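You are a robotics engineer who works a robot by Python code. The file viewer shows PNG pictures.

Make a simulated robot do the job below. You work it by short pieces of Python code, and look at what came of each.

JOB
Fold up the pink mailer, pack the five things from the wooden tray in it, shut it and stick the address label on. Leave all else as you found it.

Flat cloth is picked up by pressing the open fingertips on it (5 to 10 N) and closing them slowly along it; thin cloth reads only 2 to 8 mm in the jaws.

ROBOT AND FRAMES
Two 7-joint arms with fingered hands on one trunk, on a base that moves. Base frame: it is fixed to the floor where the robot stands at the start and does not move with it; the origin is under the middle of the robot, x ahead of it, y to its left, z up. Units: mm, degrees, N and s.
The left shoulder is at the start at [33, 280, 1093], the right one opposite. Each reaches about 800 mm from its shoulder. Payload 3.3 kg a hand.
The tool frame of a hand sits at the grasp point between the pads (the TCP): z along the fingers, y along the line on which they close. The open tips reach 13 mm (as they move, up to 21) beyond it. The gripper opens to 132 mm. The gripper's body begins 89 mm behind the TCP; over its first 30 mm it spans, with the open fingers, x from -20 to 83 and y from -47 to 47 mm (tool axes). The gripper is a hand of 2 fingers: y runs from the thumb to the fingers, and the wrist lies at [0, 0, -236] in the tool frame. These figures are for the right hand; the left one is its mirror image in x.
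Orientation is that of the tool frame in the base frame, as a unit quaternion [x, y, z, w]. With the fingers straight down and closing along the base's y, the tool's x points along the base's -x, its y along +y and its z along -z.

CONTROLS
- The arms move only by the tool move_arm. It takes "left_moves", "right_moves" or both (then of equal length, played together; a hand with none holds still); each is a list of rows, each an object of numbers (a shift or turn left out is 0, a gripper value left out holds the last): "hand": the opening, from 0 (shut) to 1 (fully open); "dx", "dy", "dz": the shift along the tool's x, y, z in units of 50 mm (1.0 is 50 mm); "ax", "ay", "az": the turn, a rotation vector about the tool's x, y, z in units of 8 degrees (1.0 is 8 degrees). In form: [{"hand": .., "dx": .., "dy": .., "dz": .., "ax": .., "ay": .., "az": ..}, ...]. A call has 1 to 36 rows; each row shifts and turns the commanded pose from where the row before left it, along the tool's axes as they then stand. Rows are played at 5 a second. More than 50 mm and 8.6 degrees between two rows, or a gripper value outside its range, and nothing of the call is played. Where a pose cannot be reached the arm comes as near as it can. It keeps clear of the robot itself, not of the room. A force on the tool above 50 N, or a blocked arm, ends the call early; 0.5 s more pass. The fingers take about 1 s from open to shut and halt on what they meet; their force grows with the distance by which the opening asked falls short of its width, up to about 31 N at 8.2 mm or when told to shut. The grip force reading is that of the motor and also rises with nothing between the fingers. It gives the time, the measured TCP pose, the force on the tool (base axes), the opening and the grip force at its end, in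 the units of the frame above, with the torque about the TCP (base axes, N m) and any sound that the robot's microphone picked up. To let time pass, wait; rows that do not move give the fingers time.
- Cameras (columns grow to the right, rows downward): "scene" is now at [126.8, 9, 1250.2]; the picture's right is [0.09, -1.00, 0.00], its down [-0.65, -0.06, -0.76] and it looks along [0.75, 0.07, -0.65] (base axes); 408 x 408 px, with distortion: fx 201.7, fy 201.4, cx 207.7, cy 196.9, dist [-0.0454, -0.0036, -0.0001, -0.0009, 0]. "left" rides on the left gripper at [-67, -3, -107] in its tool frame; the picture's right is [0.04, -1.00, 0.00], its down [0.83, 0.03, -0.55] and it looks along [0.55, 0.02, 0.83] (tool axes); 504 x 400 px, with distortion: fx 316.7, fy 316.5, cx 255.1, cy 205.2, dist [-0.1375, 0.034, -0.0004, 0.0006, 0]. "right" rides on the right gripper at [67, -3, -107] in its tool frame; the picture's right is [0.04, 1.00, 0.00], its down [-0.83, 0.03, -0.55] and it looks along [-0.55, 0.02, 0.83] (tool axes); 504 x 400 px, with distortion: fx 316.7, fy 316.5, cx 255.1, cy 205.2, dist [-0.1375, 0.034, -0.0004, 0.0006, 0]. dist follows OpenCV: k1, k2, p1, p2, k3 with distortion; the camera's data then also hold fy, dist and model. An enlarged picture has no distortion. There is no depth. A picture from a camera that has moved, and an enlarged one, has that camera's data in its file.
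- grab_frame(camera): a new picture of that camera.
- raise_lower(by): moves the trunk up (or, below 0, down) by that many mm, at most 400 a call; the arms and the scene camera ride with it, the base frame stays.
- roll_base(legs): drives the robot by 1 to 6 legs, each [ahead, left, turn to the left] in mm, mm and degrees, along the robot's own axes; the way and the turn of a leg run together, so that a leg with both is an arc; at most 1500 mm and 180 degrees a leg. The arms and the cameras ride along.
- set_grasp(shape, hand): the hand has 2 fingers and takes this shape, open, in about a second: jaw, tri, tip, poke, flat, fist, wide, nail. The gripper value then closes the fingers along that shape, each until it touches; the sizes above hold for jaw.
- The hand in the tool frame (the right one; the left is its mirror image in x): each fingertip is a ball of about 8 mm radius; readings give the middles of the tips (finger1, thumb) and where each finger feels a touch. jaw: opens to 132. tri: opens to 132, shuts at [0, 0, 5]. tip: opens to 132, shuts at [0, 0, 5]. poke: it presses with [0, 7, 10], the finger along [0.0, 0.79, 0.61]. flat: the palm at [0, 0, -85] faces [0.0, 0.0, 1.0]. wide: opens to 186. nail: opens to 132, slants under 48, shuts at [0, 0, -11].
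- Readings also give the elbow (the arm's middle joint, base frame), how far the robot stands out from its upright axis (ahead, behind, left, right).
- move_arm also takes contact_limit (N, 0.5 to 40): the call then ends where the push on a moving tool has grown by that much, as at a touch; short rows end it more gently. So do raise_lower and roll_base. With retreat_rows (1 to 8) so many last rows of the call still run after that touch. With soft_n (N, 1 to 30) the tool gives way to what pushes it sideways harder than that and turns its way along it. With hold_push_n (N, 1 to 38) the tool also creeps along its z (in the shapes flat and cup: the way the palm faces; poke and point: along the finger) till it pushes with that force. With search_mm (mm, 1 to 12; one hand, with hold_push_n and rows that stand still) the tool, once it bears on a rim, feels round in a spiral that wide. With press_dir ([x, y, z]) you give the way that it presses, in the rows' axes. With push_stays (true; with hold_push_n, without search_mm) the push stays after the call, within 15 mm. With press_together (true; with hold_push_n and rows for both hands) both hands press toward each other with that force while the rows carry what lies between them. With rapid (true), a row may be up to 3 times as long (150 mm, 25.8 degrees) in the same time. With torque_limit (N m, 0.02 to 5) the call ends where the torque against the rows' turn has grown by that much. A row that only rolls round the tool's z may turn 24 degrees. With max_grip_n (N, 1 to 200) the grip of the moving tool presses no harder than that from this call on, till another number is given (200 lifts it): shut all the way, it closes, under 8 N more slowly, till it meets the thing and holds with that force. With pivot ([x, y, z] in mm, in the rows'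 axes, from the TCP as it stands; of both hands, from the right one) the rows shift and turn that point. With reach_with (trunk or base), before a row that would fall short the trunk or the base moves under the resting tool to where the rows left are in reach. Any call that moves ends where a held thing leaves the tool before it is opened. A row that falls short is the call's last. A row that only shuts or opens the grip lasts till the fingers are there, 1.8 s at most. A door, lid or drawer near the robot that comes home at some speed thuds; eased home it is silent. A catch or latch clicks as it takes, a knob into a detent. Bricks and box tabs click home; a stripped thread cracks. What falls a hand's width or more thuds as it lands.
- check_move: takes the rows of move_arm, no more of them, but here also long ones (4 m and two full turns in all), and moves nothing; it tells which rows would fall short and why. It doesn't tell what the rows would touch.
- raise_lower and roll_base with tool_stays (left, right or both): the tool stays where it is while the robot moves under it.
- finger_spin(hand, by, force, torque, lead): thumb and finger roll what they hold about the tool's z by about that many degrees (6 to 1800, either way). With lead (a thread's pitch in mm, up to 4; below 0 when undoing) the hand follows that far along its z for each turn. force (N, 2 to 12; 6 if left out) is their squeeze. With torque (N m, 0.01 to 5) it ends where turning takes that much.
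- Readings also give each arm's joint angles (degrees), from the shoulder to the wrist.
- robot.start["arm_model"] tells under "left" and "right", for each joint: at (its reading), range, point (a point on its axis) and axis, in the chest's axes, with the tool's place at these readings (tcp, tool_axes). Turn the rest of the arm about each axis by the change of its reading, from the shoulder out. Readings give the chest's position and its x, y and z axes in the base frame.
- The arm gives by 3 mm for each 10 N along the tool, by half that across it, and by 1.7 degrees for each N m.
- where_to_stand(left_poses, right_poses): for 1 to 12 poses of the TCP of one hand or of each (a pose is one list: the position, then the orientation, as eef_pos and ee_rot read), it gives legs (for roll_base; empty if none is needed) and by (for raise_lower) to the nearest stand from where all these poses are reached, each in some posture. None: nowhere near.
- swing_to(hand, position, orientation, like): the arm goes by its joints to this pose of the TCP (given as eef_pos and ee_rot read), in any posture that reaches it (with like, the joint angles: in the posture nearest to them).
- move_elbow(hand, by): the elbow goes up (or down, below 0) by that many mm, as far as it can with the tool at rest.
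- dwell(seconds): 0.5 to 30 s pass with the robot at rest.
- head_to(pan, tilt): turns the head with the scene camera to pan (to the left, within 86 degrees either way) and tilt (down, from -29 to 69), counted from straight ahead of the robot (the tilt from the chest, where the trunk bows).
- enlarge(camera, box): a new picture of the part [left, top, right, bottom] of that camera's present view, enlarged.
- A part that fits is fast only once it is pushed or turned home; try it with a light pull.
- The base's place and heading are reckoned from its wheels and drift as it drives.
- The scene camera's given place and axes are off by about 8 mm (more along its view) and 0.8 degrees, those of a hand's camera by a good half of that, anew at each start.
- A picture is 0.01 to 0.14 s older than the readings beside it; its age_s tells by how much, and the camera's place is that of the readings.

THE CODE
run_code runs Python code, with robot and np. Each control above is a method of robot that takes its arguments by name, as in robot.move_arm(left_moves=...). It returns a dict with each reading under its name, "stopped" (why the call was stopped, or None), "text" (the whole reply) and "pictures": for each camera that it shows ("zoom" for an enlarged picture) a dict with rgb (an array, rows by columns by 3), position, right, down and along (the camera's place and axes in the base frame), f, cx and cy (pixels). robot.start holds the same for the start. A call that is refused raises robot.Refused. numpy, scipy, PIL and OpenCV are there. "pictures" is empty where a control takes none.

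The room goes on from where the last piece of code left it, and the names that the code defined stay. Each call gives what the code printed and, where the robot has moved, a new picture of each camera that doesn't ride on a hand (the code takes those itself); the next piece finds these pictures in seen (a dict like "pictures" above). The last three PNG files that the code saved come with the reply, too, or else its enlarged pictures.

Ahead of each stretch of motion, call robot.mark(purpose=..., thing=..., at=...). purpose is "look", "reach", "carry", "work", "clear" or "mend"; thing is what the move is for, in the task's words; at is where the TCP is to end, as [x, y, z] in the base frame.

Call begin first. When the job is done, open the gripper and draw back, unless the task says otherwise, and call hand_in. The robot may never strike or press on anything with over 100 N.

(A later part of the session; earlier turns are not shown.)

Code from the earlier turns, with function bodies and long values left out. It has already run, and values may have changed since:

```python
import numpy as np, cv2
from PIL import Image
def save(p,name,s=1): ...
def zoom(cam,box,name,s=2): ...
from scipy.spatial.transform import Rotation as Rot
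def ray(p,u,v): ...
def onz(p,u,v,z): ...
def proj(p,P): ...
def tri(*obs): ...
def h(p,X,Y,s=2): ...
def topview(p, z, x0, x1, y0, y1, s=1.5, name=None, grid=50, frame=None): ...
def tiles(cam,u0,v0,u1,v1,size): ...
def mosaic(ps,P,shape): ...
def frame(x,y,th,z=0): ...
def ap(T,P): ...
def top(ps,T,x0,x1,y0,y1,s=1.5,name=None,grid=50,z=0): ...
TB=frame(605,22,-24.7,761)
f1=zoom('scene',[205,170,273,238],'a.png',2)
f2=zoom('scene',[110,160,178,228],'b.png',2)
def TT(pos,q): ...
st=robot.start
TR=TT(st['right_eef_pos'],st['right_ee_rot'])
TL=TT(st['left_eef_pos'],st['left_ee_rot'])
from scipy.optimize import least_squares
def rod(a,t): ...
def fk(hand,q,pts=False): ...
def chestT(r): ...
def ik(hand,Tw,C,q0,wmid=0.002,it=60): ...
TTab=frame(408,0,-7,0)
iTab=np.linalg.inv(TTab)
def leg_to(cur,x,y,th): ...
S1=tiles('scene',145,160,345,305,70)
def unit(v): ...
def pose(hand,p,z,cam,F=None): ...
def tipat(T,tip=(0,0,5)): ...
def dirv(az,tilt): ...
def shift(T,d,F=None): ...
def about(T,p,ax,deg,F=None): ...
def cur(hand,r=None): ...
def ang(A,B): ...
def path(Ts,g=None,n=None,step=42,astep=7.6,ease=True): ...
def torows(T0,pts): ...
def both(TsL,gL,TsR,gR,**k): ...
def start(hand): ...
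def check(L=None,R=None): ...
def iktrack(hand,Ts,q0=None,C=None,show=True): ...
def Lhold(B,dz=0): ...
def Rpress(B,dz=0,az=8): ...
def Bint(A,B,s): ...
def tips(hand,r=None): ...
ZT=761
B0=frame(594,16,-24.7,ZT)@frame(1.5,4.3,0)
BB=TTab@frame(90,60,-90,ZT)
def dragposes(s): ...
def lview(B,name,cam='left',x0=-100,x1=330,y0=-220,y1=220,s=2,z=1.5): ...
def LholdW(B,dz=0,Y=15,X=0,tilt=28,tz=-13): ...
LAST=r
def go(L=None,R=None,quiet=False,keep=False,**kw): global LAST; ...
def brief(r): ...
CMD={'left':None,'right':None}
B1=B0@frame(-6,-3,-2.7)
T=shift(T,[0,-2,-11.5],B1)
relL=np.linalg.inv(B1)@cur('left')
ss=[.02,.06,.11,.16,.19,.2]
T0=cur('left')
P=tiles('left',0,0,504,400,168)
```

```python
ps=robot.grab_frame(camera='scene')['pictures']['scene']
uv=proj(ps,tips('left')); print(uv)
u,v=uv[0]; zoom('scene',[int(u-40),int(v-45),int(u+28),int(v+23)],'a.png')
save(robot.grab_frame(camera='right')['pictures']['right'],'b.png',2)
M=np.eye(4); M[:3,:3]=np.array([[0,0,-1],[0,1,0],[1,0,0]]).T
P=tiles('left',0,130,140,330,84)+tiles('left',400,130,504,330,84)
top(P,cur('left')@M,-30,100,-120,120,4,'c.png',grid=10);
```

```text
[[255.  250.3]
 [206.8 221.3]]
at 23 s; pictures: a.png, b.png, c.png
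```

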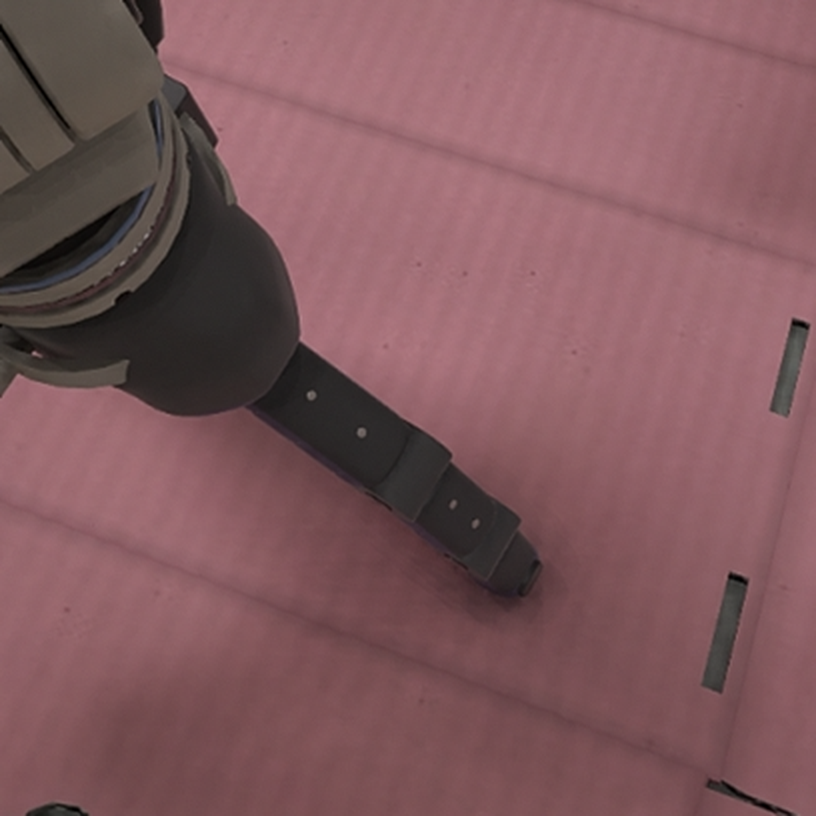

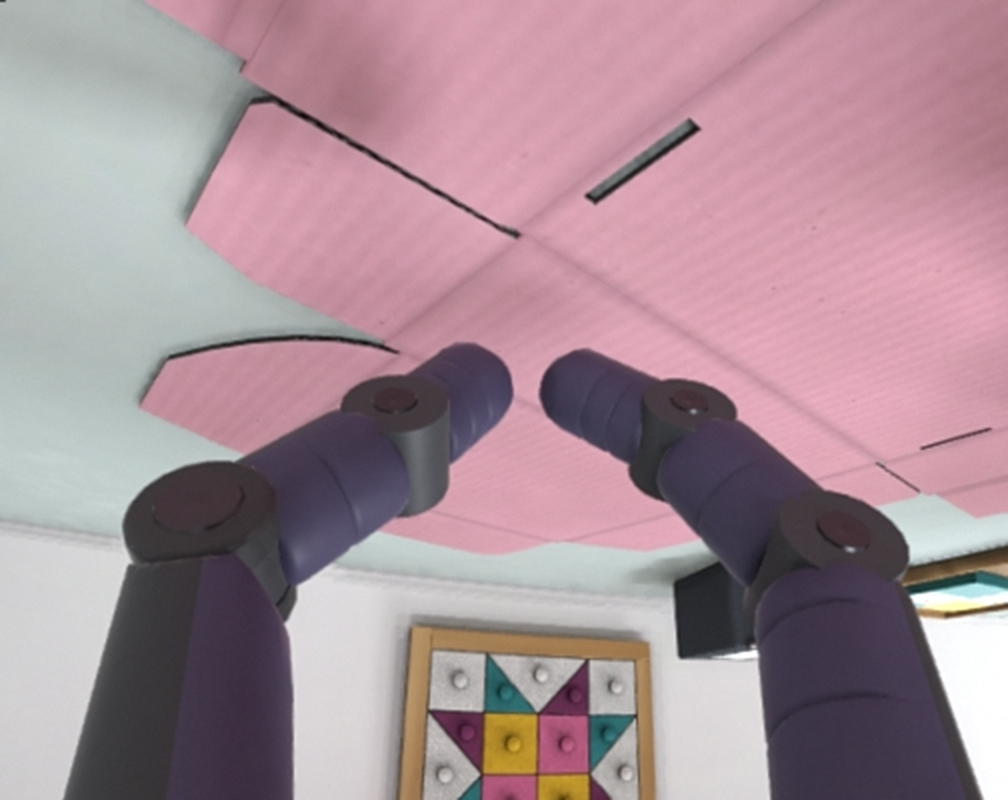

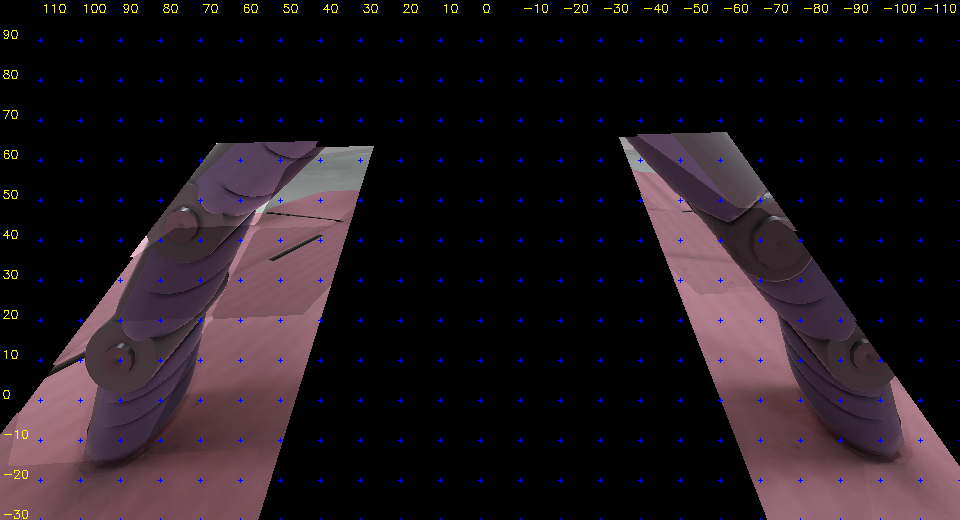

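```python
S4=tiles('scene',150,215,350,320,68)
TT0=TTab@frame(0,0,0,762.5)
top(S4,TT0,-60,200,-270,330,2,'a.png',grid=20)
print(iTab@B1)
```

```text
[[  0.9   0.3   0.  178.8]
 [ -0.3   0.9   0.   41.2]
 [  0.    0.    1.  761. ]
 [  0.    0.    0.    1. ]]
at 23 s; pictures: a.png
```

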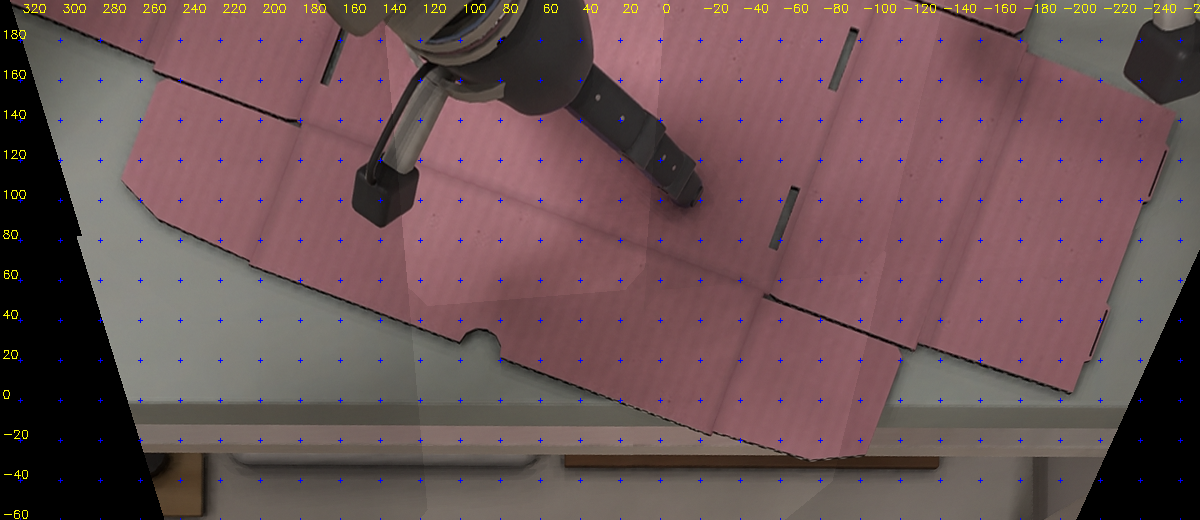

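```python
obs=[((409.5,740),(58.8,119.2)),((409.5,805),(25.9,119.2)),((409.5,909),(-25.9,119.2)),((409.5,975),(-58.8,119.2)),
((888.5,737),(58.8,-119.2)),((888.5,803),(25.9,-119.2)),((888.5,907),(-25.9,-119.2)),((888.5,973),(-58.8,-119.2)),
((84,712),(73.8,283.2)),((84,1008),(-73.8,283.2)),((1220,704),(73.8,-283.2)),((1220,1004),(-73.8,-283.2)),
((286,295),(281.5,181.6)),((286,412),(223.5,181.6)),((402,1169),(-156.4,123.3)),((896,1166),(-156.4,-123.3)),((421,232),(311.5,114.2))]
Pn=np.array([ap(TB,[420-r_/2,310-c_/2,0]) for (c_,r_),_ in obs]); Pt=np.array([ap(B0,[x,y,1.5]) for _,(x,y) in obs])
p0=S1[0]; Rc=np.array([p0['right'],p0['down'],p0['along']]).T; Cc=np.array(p0['position'])
dn=(Pn-Cc)@Rc; dn=dn[:,:2]/dn[:,2:]
def res(x):
    R=Rc@Rot.from_rotvec(np.radians(x[3:6])).as_matrix(); C=Cc+Rc@x[:3]
    d=(Pt-C)@R; return np.r_[((d[:,:2]/d[:,2:]-dn)*650/0.7).ravel(),x[:3]/8,x[3:6]/0.8]
s=least_squares(res,np.zeros(6)); print(s.x.round(2),np.abs(s.fun[:-6]).max()*0.7)
CAL={'scene':s.x.copy(),'left':np.zeros(6),'right':np.zeros(6)}
def fix(p,cam):
    p=dict(p); x=CAL[cam]; R=np.array([p['right'],p['down'],p['along']]).T
    p['position']=np.array(p['position'])+R@x[:3]; R=R@Rot.from_rotvec(np.radians(x[3:6])).as_matrix()
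    p['right'],p['down'],p['along']=R.T; return p
def mark_pts(p,P,name,s=2):
    im=cv2.resize(p['rgb'],None,fx=s,fy=s,interpolation=cv2.INTER_CUBIC)
    for u,v in proj(p,P): cv2.drawMarker(im,(int((u+.5)*s),int((v+.5)*s)),(0,255,0),cv2.MARKER_CROSS,9,1)
    Image.fromarray(im).save(name)
mark_pts(fix(f1,'scene'),ap(TR,st['right_fingertips']),'a.png')
mark_pts(fix(f2,'scene'),ap(TL,st['left_fingertips']),'b.png')
top([fix(p,'scene') for p in S4],TT0,-60,200,-270,330,2,'c.png',grid=20);
```

```text
[-3.1 -1.2  4.6  0.3 -0.3  0.2] 1.9762522382699903
at 23 s; pictures: a.png, b.png, c.png
```

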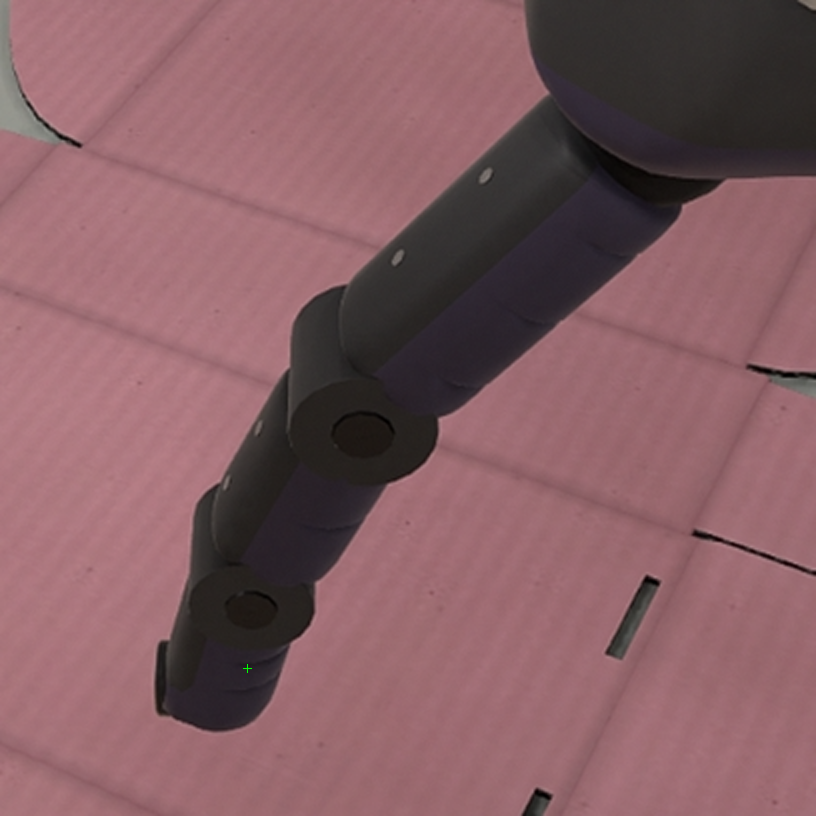

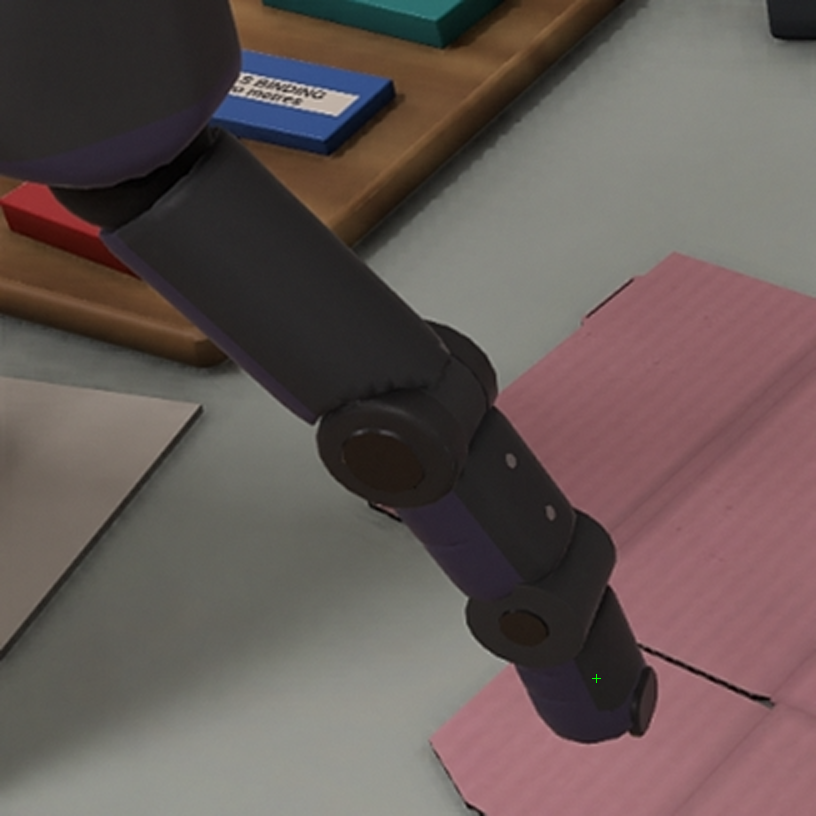

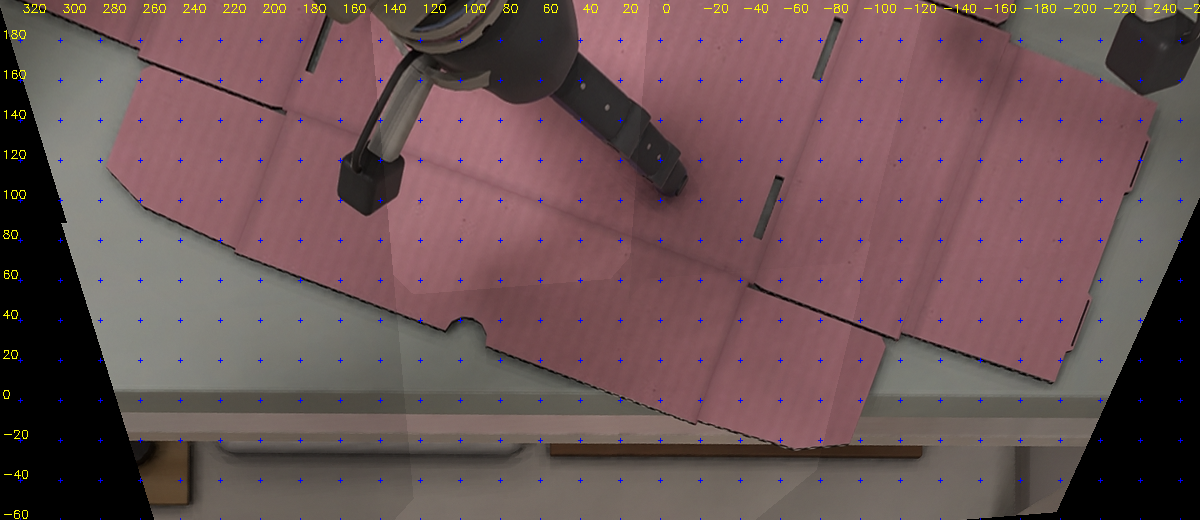

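```python
_tiles=tiles
def tiles(cam,*a): return [fix(p,cam) for p in _tiles(cam,*a)]
def grab(cam): return fix(robot.grab_frame(camera=cam)['pictures'][cam],cam)
robot.mark(purpose='reach',thing='front wall of the pink mailer',at=list(ap(TTab,[-35,-10,740])))
go(path([start('left'),shift(start('left'),[-5,0,30],TTab),shift(start('left'),[-40,-10,65],TTab)],[.85,.75,.4]))
r=robot.roll_base(legs=[[-60,0,0]]); LAST=r; brief(r); print(r['robot x, y, heading'],ap(iTab,list(r['robot x, y, heading'][:2])+[0]))
S5=tiles('scene',150,190,350,300,68)
top(S5,TT0,-60,200,-270,330,2,'c.png',grid=20);
```

```text
left off target [-0.6  2.4 -3.1] 0.5
t 23.8 stopped: None
  L pos [528.5  40.3 829.7] uvz [114.7  54.7 829.7] F [-0.3  0.  -0.2] w 78.4 gf 0.1 q [ 92  -1 -84  82 -75 -23  45] elb [ -30  337 1088]
  R pos [ 576.4 -136.2  831.4] uvz [ 183.7 -114.7  831.4] F [0.  0.  0.3] w 5.0 gf 0.0 q [ 113   30 -121   99  -48   -9   49] elb [ -76 -316 1171]
t 25.1 stopped: None
  L pos [467.7  47.6 829.3] uvz [ 53.5  54.5 829.3] F [-1.  -0.2  0. ] w 75.2 gf 0.1 q [ 92  -1 -84  82 -75 -23  45] elb [ -92  335 1089]
  R pos [ 515.5 -129.5  832.1] uvz [ 122.5 -115.4  832.1] F [ 0.8  0.3 -0.5] w 5.0 gf 0.1 q [ 113   30 -121   99  -48  -10   49] elb [-135 -314 1172]
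[5.6, 142.7, -7.5] [-416.8   92.6    0. ]
at 25 s; pictures: scene, c.png
```

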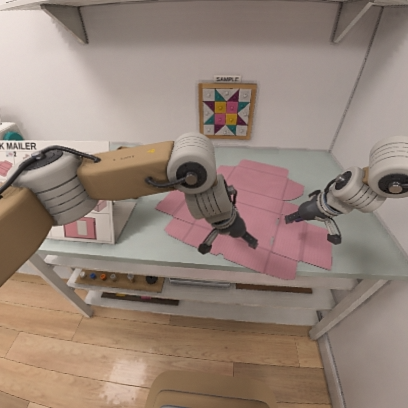

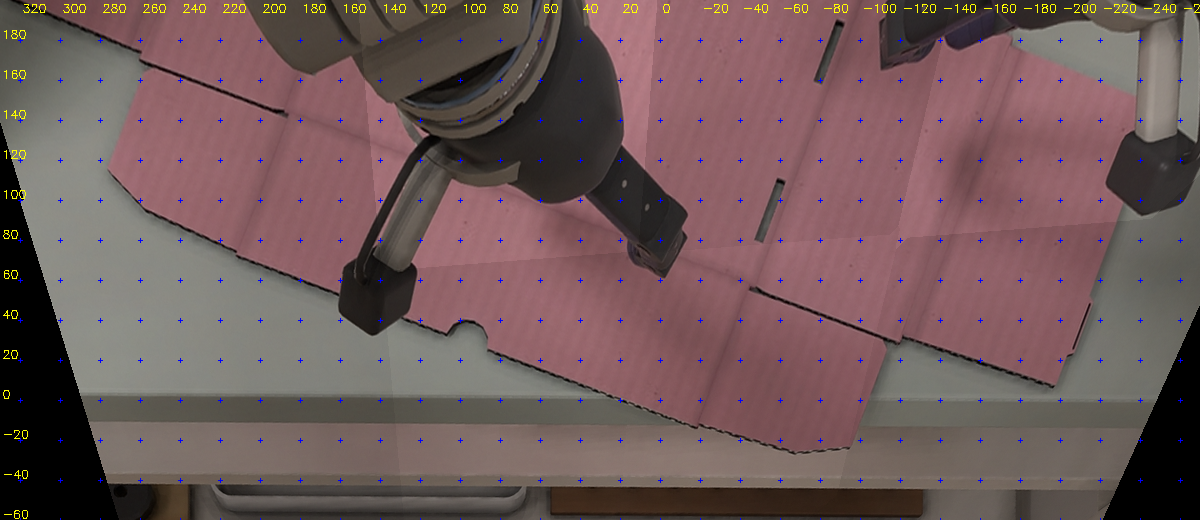

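```python
B2=TTab@frame(176,41.5,-20.6,ZT); TZ=TTab@frame(0,0,0,ZT)
def hp(hand,F,p,az,tilt,cam=None,tip=(0,0,5)):
    """hand pose with the tips' middle at p (frame F); fingers toward azimuth az, tilt from straight down; camera on the under side unless given"""
    d=dirv(az,tilt); c=-dirv(az,tilt+90) if cam is None else cam
    return tipat(pose(hand,p,d,c,F),tip)
Rh=lambda dz:hp('right',B2,[5,-92,12+dz],15,8)
Lk=lambda u,v,z:hp('left',TZ,[u,v,z],-10,50)
a,b=both([start('left'),hp('left',TZ,[-25,10,45],-18,42),Lk(-48,-8,5),Lk(-36,-11,-24)],[.4,.15,.01,.01],[start('right'),shift(Rh(40),[-10,-10,0],TTab),Rh(5)],[.04,.02,.02])
check(a,b); iktrack('left',a[1::2]); iktrack('right',b[1::2])
robot.mark(purpose='reach',thing='front wall of the pink mailer',at=list(a[-1][0][:3,3]))
go(a,b)
print(ap(np.linalg.inv(TZ),tips('left')),ap(np.linalg.inv(B2),tips('right')))
save(grab('left'),'a.png',2); save(grab('right'),'b.png',2)
```

```text
left hand would fall short: row 4, 5, 6 (row 4: the arm would meet the robot's body; short by 24.0 mm and 6.0 degrees; another posture of the arm reaches the last pose; with reach_with the robot looks for a place from which the rows are in reach)
left fingertips at the last pose, as now bent (base frame): [[359.0, -50.0, 737.0], [386.0, 37.0, 737.0]]
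right fingertips at the last pose, as now bent (base frame): [[553.0, -53.0, 778.0], [549.0, -75.0, 778.0]]
    [ 90  -7 -87  93 -82 -37  70] 0.0 elb [ -98  303 1078]
    [  96  -22 -104   96  -84  -42  105] 7.0 elb [-124  232 1100]
    [  46  -21  -75   80  -83 -101   61] 0.0 elb [-202  240  907]
    [ 112   20 -119   87  -55    0   58] 0.0 elb [-115 -268 1173]
    [ 110    6 -120   64  -63   15   61] 0.0 elb [-101 -196 1162]
    [ 102  -12 -134   31  -65   36   56] 0.0 elb [-105 -111 1115]
   left off target [28.4 24.9 75.2] 15.4
   right off target [-19.3 -20.7  43. ] 8.2
t 26.5 stopped: None
  L pos [395.7  19.5 815.4] uvz [-14.6  17.9 815.4] F [-0.1 -0.3  0.2] w 22.0 gf 0.0 q [  98  -17 -102   98  -79  -37   94] elb [-112  258 1117]
  R pos [529.6 -84.7 826. ] uvz [131.  -69.2 826. ] F [-0.4  0.1 -1.1] w 4.0 gf 0.0 q [ 110    6 -119   66  -63   14   62] elb [-102 -197 1166]
   left hand out of reach, approached as far as the arm can: row 4 (row 4: the arm would meet the robot's body; short by 23.0 mm and 6.0 degrees)
[[-17.9  10.4  54.2]
 [ -8.8  28.7  53.3]] [[  -5.8 -109.6   59.7]
 [   2.2 -130.    59.8]]
at 27 s; pictures: scene, a.png, b.png
```

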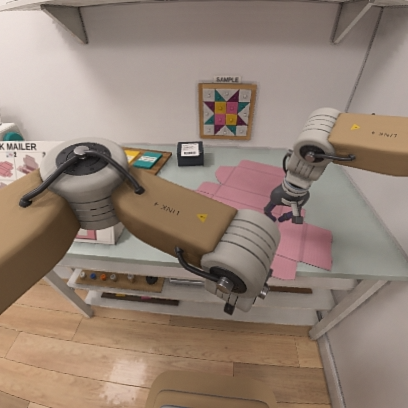

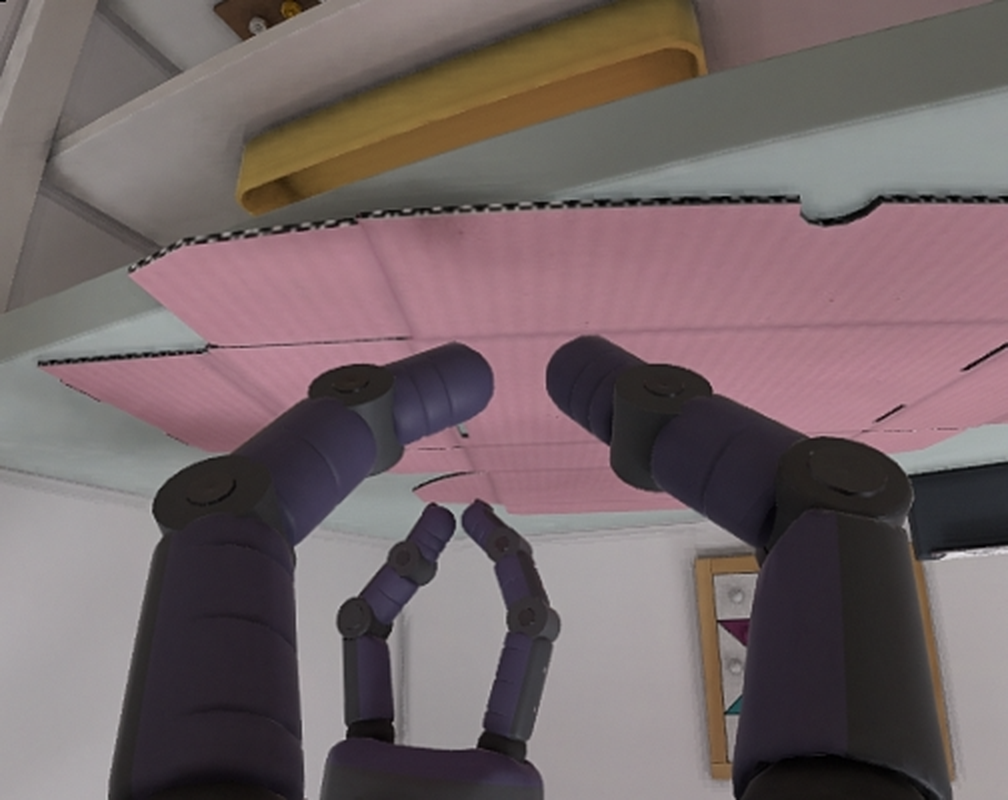

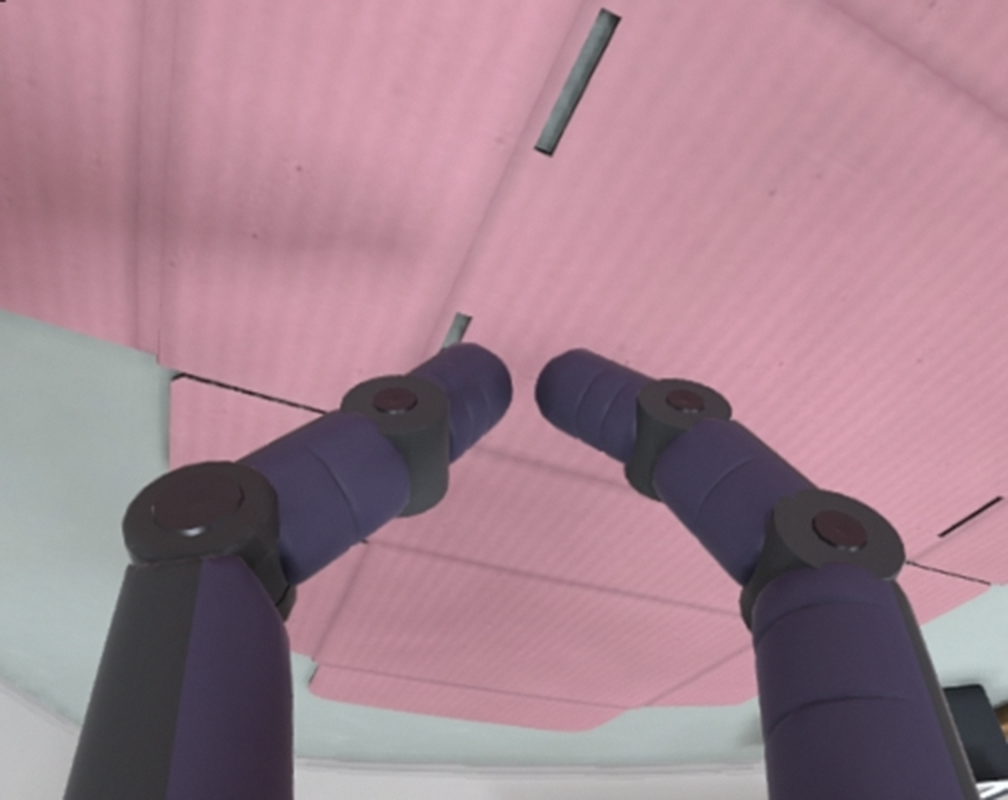

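```python
def check(L=None,R=None,show=True):
    a={}
    if L: a['left_moves']=torows(start('left'),L)
    if R: a['right_moves']=torows(start('right'),R)
    t=robot.check_move(**a)['text']; ok=t.startswith('every row is in reach')
    if show: print('OK' if ok else ' | '.join(l for l in t.split('\n') if 'fingertips' not in l))
    return ok
for az,tl in ((-20,45),(-28,45),(-28,55),(-35,45),(-35,55),(-28,38),(-42,55)):
    Lk=lambda u,v,z:hp('left',TZ,[u,v,z],az,tl)
    a=path([start('left'),Lk(-45,5,15),Lk(-36,-6,-22),Lk(-13,-14,-22),Lk(-13,-14,10)])
    print(az,tl,end=' '); check(a); print(iktrack('left',a,show=False))
```

```text
-20 45 left hand would fall short: row 1, 2 (row 1: the arm would meet the robot's body; short by 26.0 mm and 2.0 degrees; another posture of the arm reaches the last pose; with reach_with the robot looks for a place from which the rows are in reach)
[  86.   -21.9 -104.5   86.3  -76.5  -51.3   88.1]
-28 45 left hand would fall short: row 1 (row 1: the arm would meet the robot's body; short by 17.0 mm and 2.0 degrees; another posture of the arm reaches the last pose; with reach_with the robot looks for a place from which the rows are in reach)
[  92.6  -17.8 -111.1   93.8  -62.8  -46.9   80.9]
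-28 55 left hand would fall short: row 1, 2 (row 1: the arm would meet the robot's body; short by 15.0 mm and 4.0 degrees; another posture of the arm reaches the last pose; with reach_with the robot looks for a place from which the rows are in reach)
[  92.   -21.  -119.4   96.9  -60.5  -59.8   88.9]
-35 45 OK
[  92.5  -11.8 -111.5   97.8  -52.9  -46.7   67.1]
-35 55 OK
[  97.8  -17.5 -126.2  102.2  -41.   -57.7   76.1]
-28 38 OK
[  92.9  -17.2 -106.4   89.2  -65.1  -37.6   75.9]
-42 55 OK
[  98.6  -11.1 -130.3  105.   -20.6  -55.2   55. ]
at 27 s; pictures: scene
```

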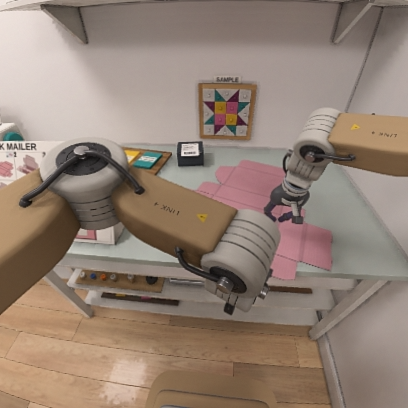

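```python
P=tiles('left',0,40,504,240,168); top(P,TT0,-60,120,-130,170,3,'a.png',grid=10)
Lk=lambda u,v,z:hp('left',TZ,[u,v,z],-32,50)
a,b=both([start('left'),hp('left',TZ,[-40,2,22],-31,45),Lk(-38,-14,-20),Lk(-26,-22,-24)],[.03,.01,.01,.01],[start('right'),Rh(22),Rh(4)],[.02,.02,.02],step=25)
print(check(a,b))
```

```text
OK
True
at 27 s; pictures: scene, a.png
```

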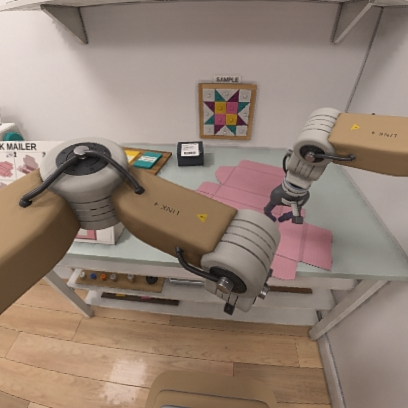

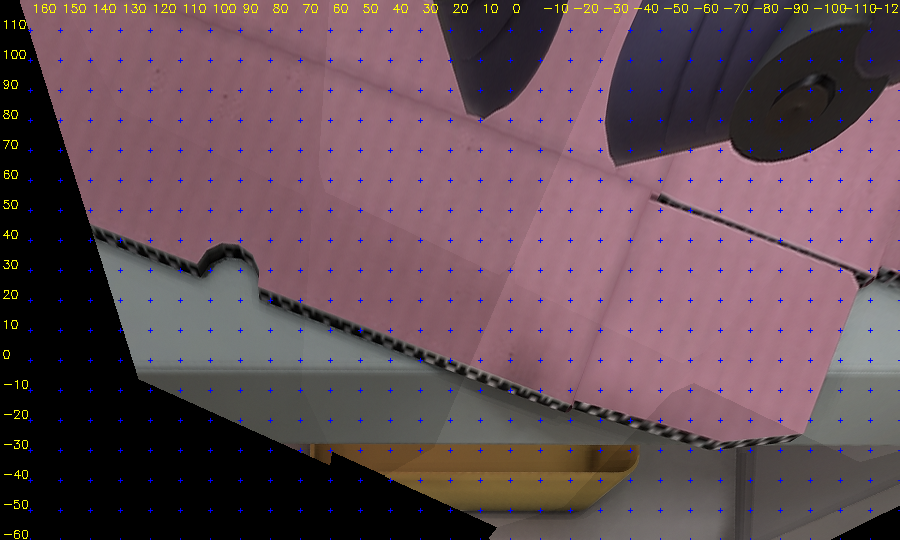

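```python
robot.mark(purpose='reach',thing='front wall of the pink mailer',at=list(a[-1][0][:3,3]))
go(a,b)
robot.mark(purpose='work',thing='floor of the pink mailer: hold it down',at=list(Rh(0)[:3,3]))
go(None,[(start('right'),None)]*5,hold_push_n=15,push_stays=True)
print(ap(np.linalg.inv(TZ),tips('left')),ap(np.linalg.inv(B2),tips('right')))
save(grab('left'),'a.png',2)
```

```text
left off target [ 0.3  0.6 -2.2] 0.3
   right off target [ 3.5  1.  -1. ] 0.2
t 28.4 stopped: None
  L pos [376.8 -15.7 738. ] uvz [-29.1 -19.4 738. ] F [ 0.7  0.  -0.1] w 0.0 gf 30.9 q [  83  -15 -115   95  -51  -61   67] elb [-116  269 1031]
  R pos [552.4 -63.  781. ] uvz [151.  -44.9 781. ] F [0.2 0.3 0.4] w 3.3 gf 0.0 q [  99  -14 -139   27  -61   39   58] elb [-107 -100 1099]
   right off target [ 0.3 -1.6 -3.4] 0.4
t 29.9 stopped: None
  L pos [378.  -16.8 739. ] uvz [-27.7 -20.3 739. ] F [-0.2  0.3 -0.2] w 0.0 gf 31.0 q [  83  -15 -115   95  -50  -60   66] elb [-114  270 1035]
  R pos [552.7 -64.6 777.6] uvz [151.5 -46.5 777.6] F [-3.8 -2.3 14.6] w 2.6 gf 0.1 q [  98  -15 -143   25  -59   42   60] elb [-109  -95 1092]
   left_mean force: [0.0, 0.02, 0.03] | right_mean force: [-3.1, -1.51, 11.44] | right_touch: [[3.4, 3.1, 10.3], [5.3, -8.9, 13.1]]
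[[-26.9 -26.3 -24.9]
 [-22.7 -17.7 -24.1]] [[  7.1 -85.4  12.1]
 [ 10.6 -98.6  13.1]]
at 30 s; pictures: scene, a.png
```

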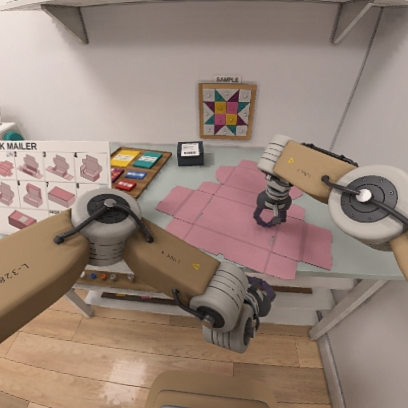

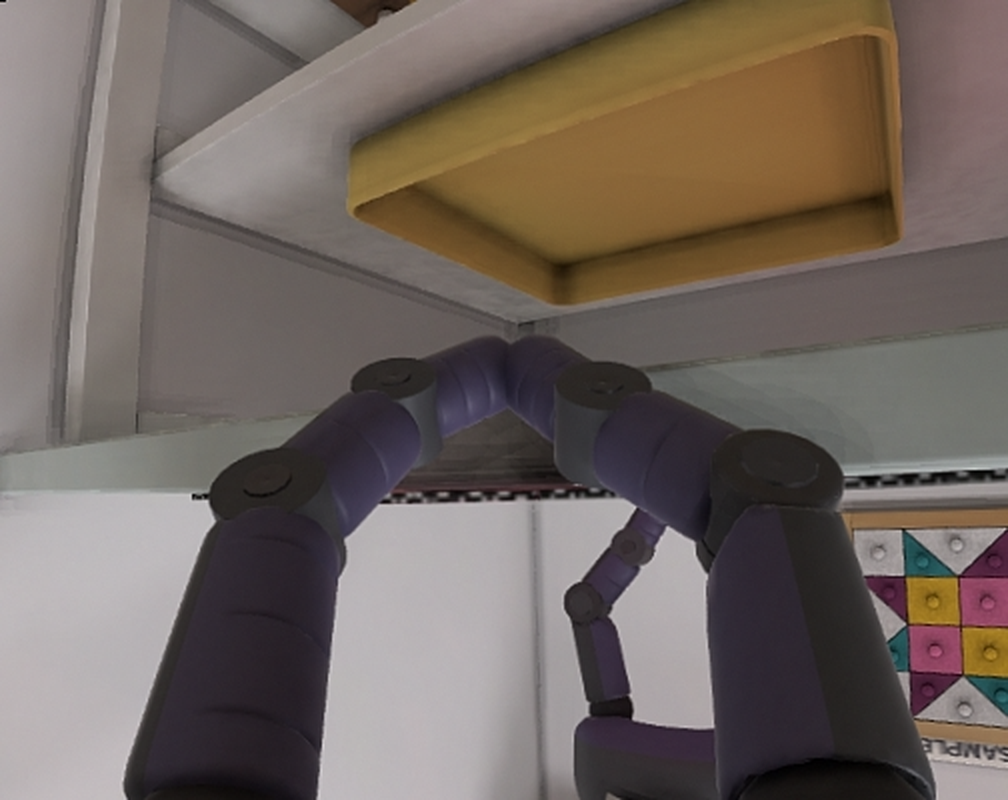

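```python
robot.mark(purpose='work',thing='front wall of the pink mailer: fold it up',at=list(ap(B2,[-65,0,52])))
a=[(Lk(*p),None) for p in ((-19,-24,-24),(-13.5,-27,-20),(-12.5,-27,-10),(-12.5,-27,1),(-11,-26,10),(-6,-24,13))]
go(a,None)
print(ap(np.linalg.inv(TZ),tips('left')))
save(grab('left'),'a.png',2); save(grab('right'),'b.png',2)
```

```text
left off target [-2.1  0.9  0.9] 0.4
t 31.6 stopped: None
  L pos [394.  -19.8 778.1] uvz [-11.5 -21.4 778.1] F [-4.4  1.  -2.8] w 0.0 gf 30.5 q [  84  -11 -105   96  -58  -58   64] elb [-107  286 1046]
  R pos [553.5 -63.7 777.8] uvz [152.2 -45.5 777.8] F [ 1.3  1.1 14.4] w 2.0 gf 0.0 q [  98  -15 -142   26  -59   42   59] elb [-108  -98 1092]
   right_touch: [[4.7, 8.2, 14.4], [5.4, -11.2, 13.8]]
[[-10.8 -27.4  14.2]
 [ -7.3 -19.6  14.7]]
at 32 s; pictures: scene, a.png, b.png
```

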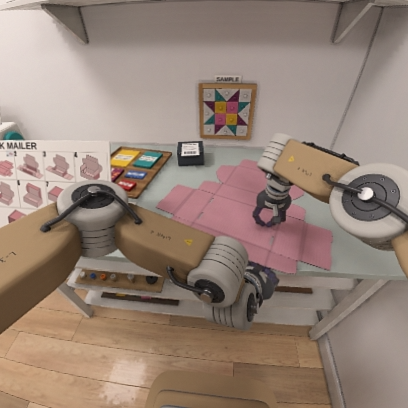

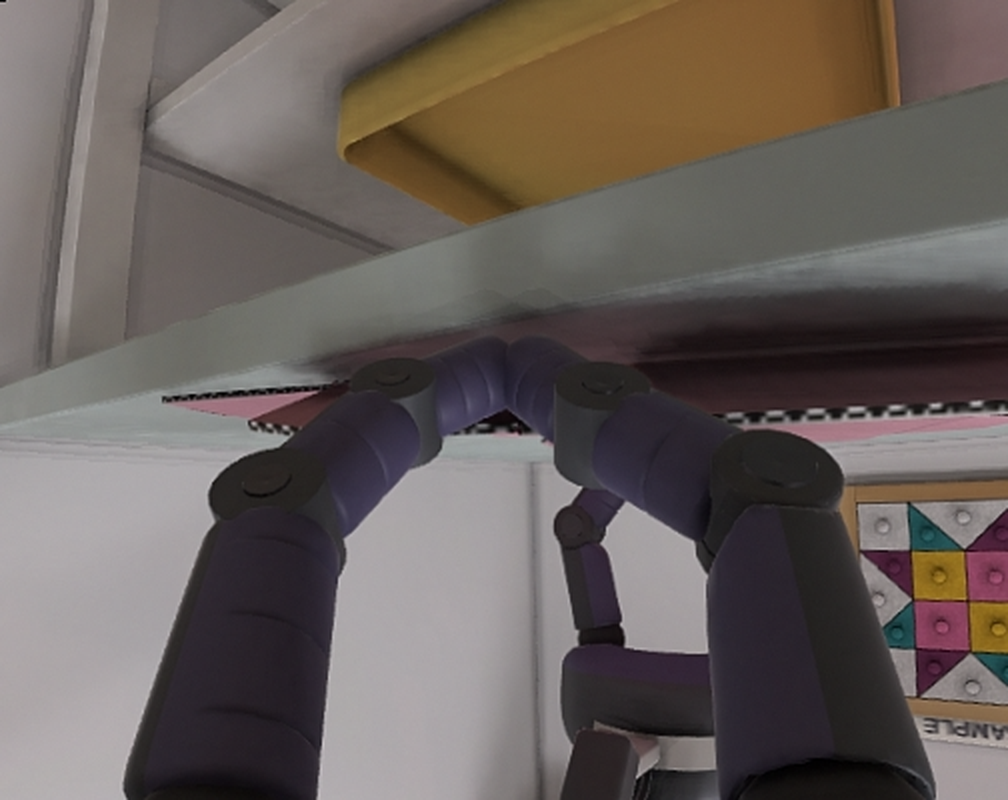

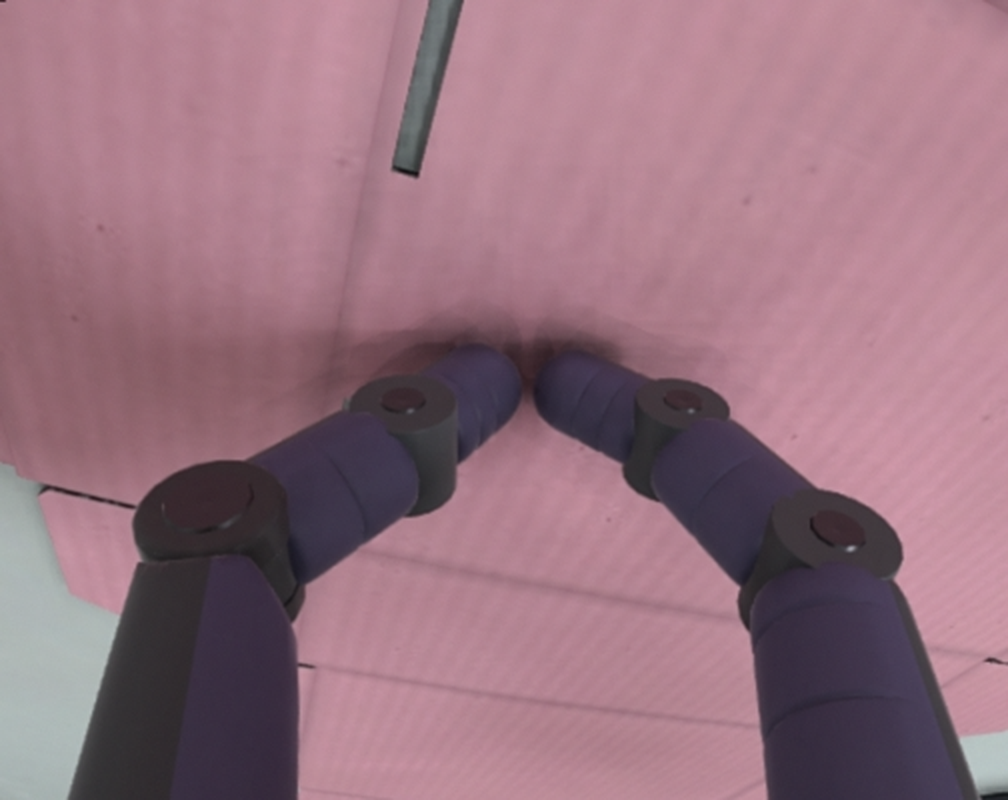

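```python
r=robot.dwell(seconds=0.6); LAST=r; brief(r)
zoom('scene',[150,185,330,320],'a.png'); zoom('left',[180,150,380,260],'b.png');
```

```text
t 32.3 stopped: None
  L pos [394.2 -19.8 778.3] uvz [-11.3 -21.3 778.3] F [-4.7  0.2 -3.4] w 0.0 gf 31.3 q [  84  -11 -105   96  -58  -58   64] elb [-107  286 1046]
  R pos [553.6 -63.7 777.8] uvz [152.3 -45.5 777.8] F [ 1.1  0.6 14.5] w 2.0 gf 0.0 q [  98  -15 -142   26  -59   41   59] elb [-108  -98 1092]
   left_mean force: [-4.06, 0.42, -3.23] | right_mean force: [0.44, 1.16, 13.81] | right_touch: [[4.8, 7.9, 13.2], [4.7, -11.0, 13.2]]
at 32 s; pictures: scene, a.png, b.png
```

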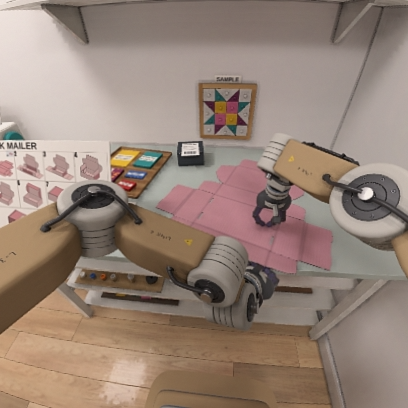

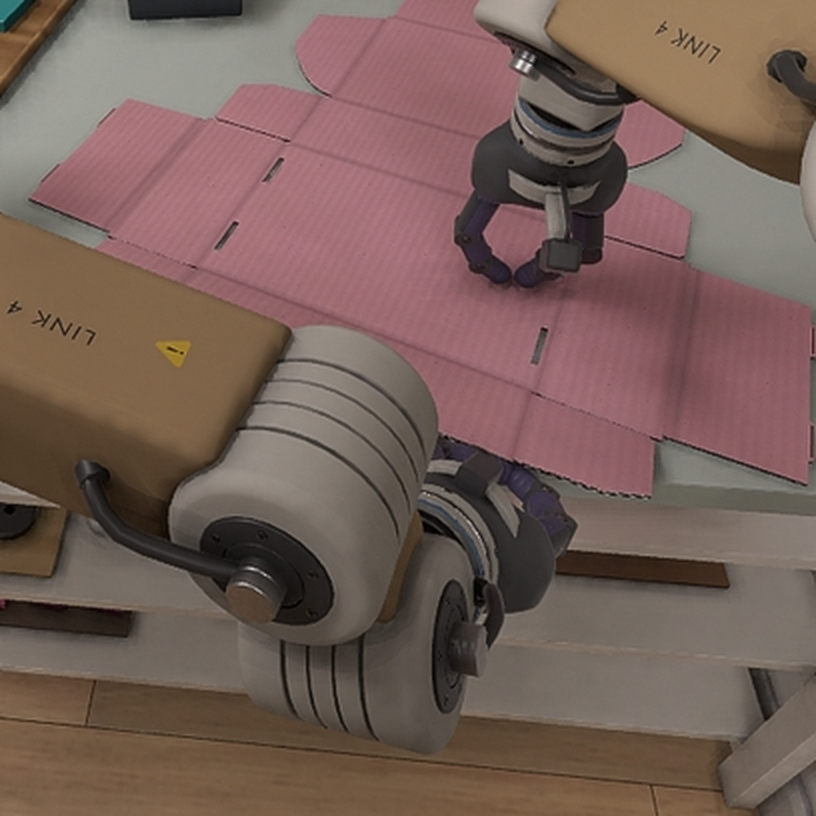

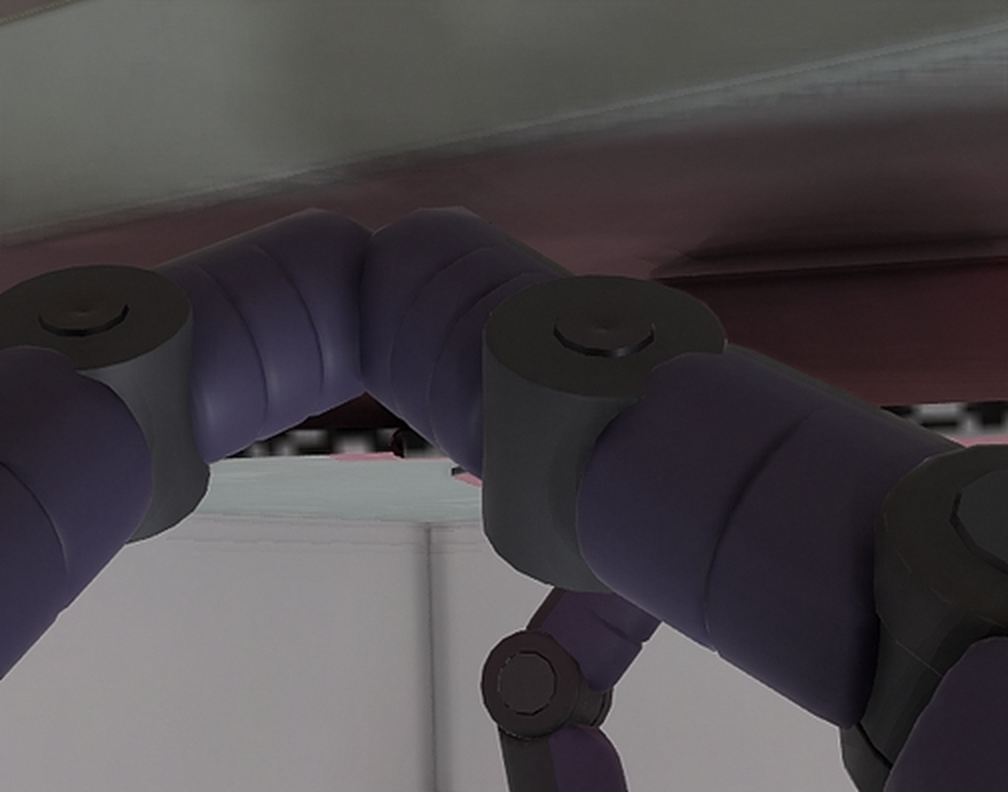

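```python
def Lfw(th,rad,Y,az=-11.4,tl=50):
    a=np.radians(th)-np.arcsin(9/rad)
    return hp('left',B2,[-80.2-rad*np.cos(a),Y,rad*np.sin(a)+0.8],az,tl)
a=[(Lfw(*p),None) for p in ((26,72,-124),(36,72,-119),(47,70,-112),(56,67,-103),(60,65,-98))]
if check(a): go(a,None)
r=robot.dwell(seconds=0.6); LAST=r; brief(r)
zoom('scene',[150,185,330,320],'a.png'); save(grab('left'),'b.png',2)
```

```text
OK
   left off target [-1.6  0.6 -0.6] 0.5
t 33.9 stopped: None
  L pos [431.3  -8.4 815.7] uvz [ 24.2  -5.5 815.7] F [-3.9  0.3 -2.7] w 0.0 gf 31.5 q [ 89  -6 -99  97 -59 -51  60] elb [ -95  311 1069]
  R pos [554.9 -62.1 777.6] uvz [153.4 -43.7 777.6] F [ 1.2  1.3 16.1] w 3.6 gf 0.1 q [  98  -15 -142   25  -59   42   60] elb [-108  -99 1091]
   right_touch: [[5.0, 7.6, 14.2], [5.0, -12.0, 14.1]]
t 34.5 stopped: None
  L pos [431.3  -8.3 815.7] uvz [ 24.1  -5.4 815.7] F [-5.2  0.6 -3.2] w 0.0 gf 31.3 q [ 89  -6 -99  97 -59 -51  60] elb [ -95  311 1069]
  R pos [554.8 -62.2 777.7] uvz [153.3 -43.8 777.7] F [ 0.7  0.6 17.8] w 3.5 gf 0.1 q [  98  -15 -142   25  -59   42   60] elb [-108  -99 1091]
   left_mean force: [-4.23, -0.05, -2.43] | right_mean force: [1.03, 1.45, 16.4] | right_touch: [[5.0, 8.5, 13.6], [4.7, -12.2, 14.1]]
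at 34 s; pictures: scene, a.png, b.png
```

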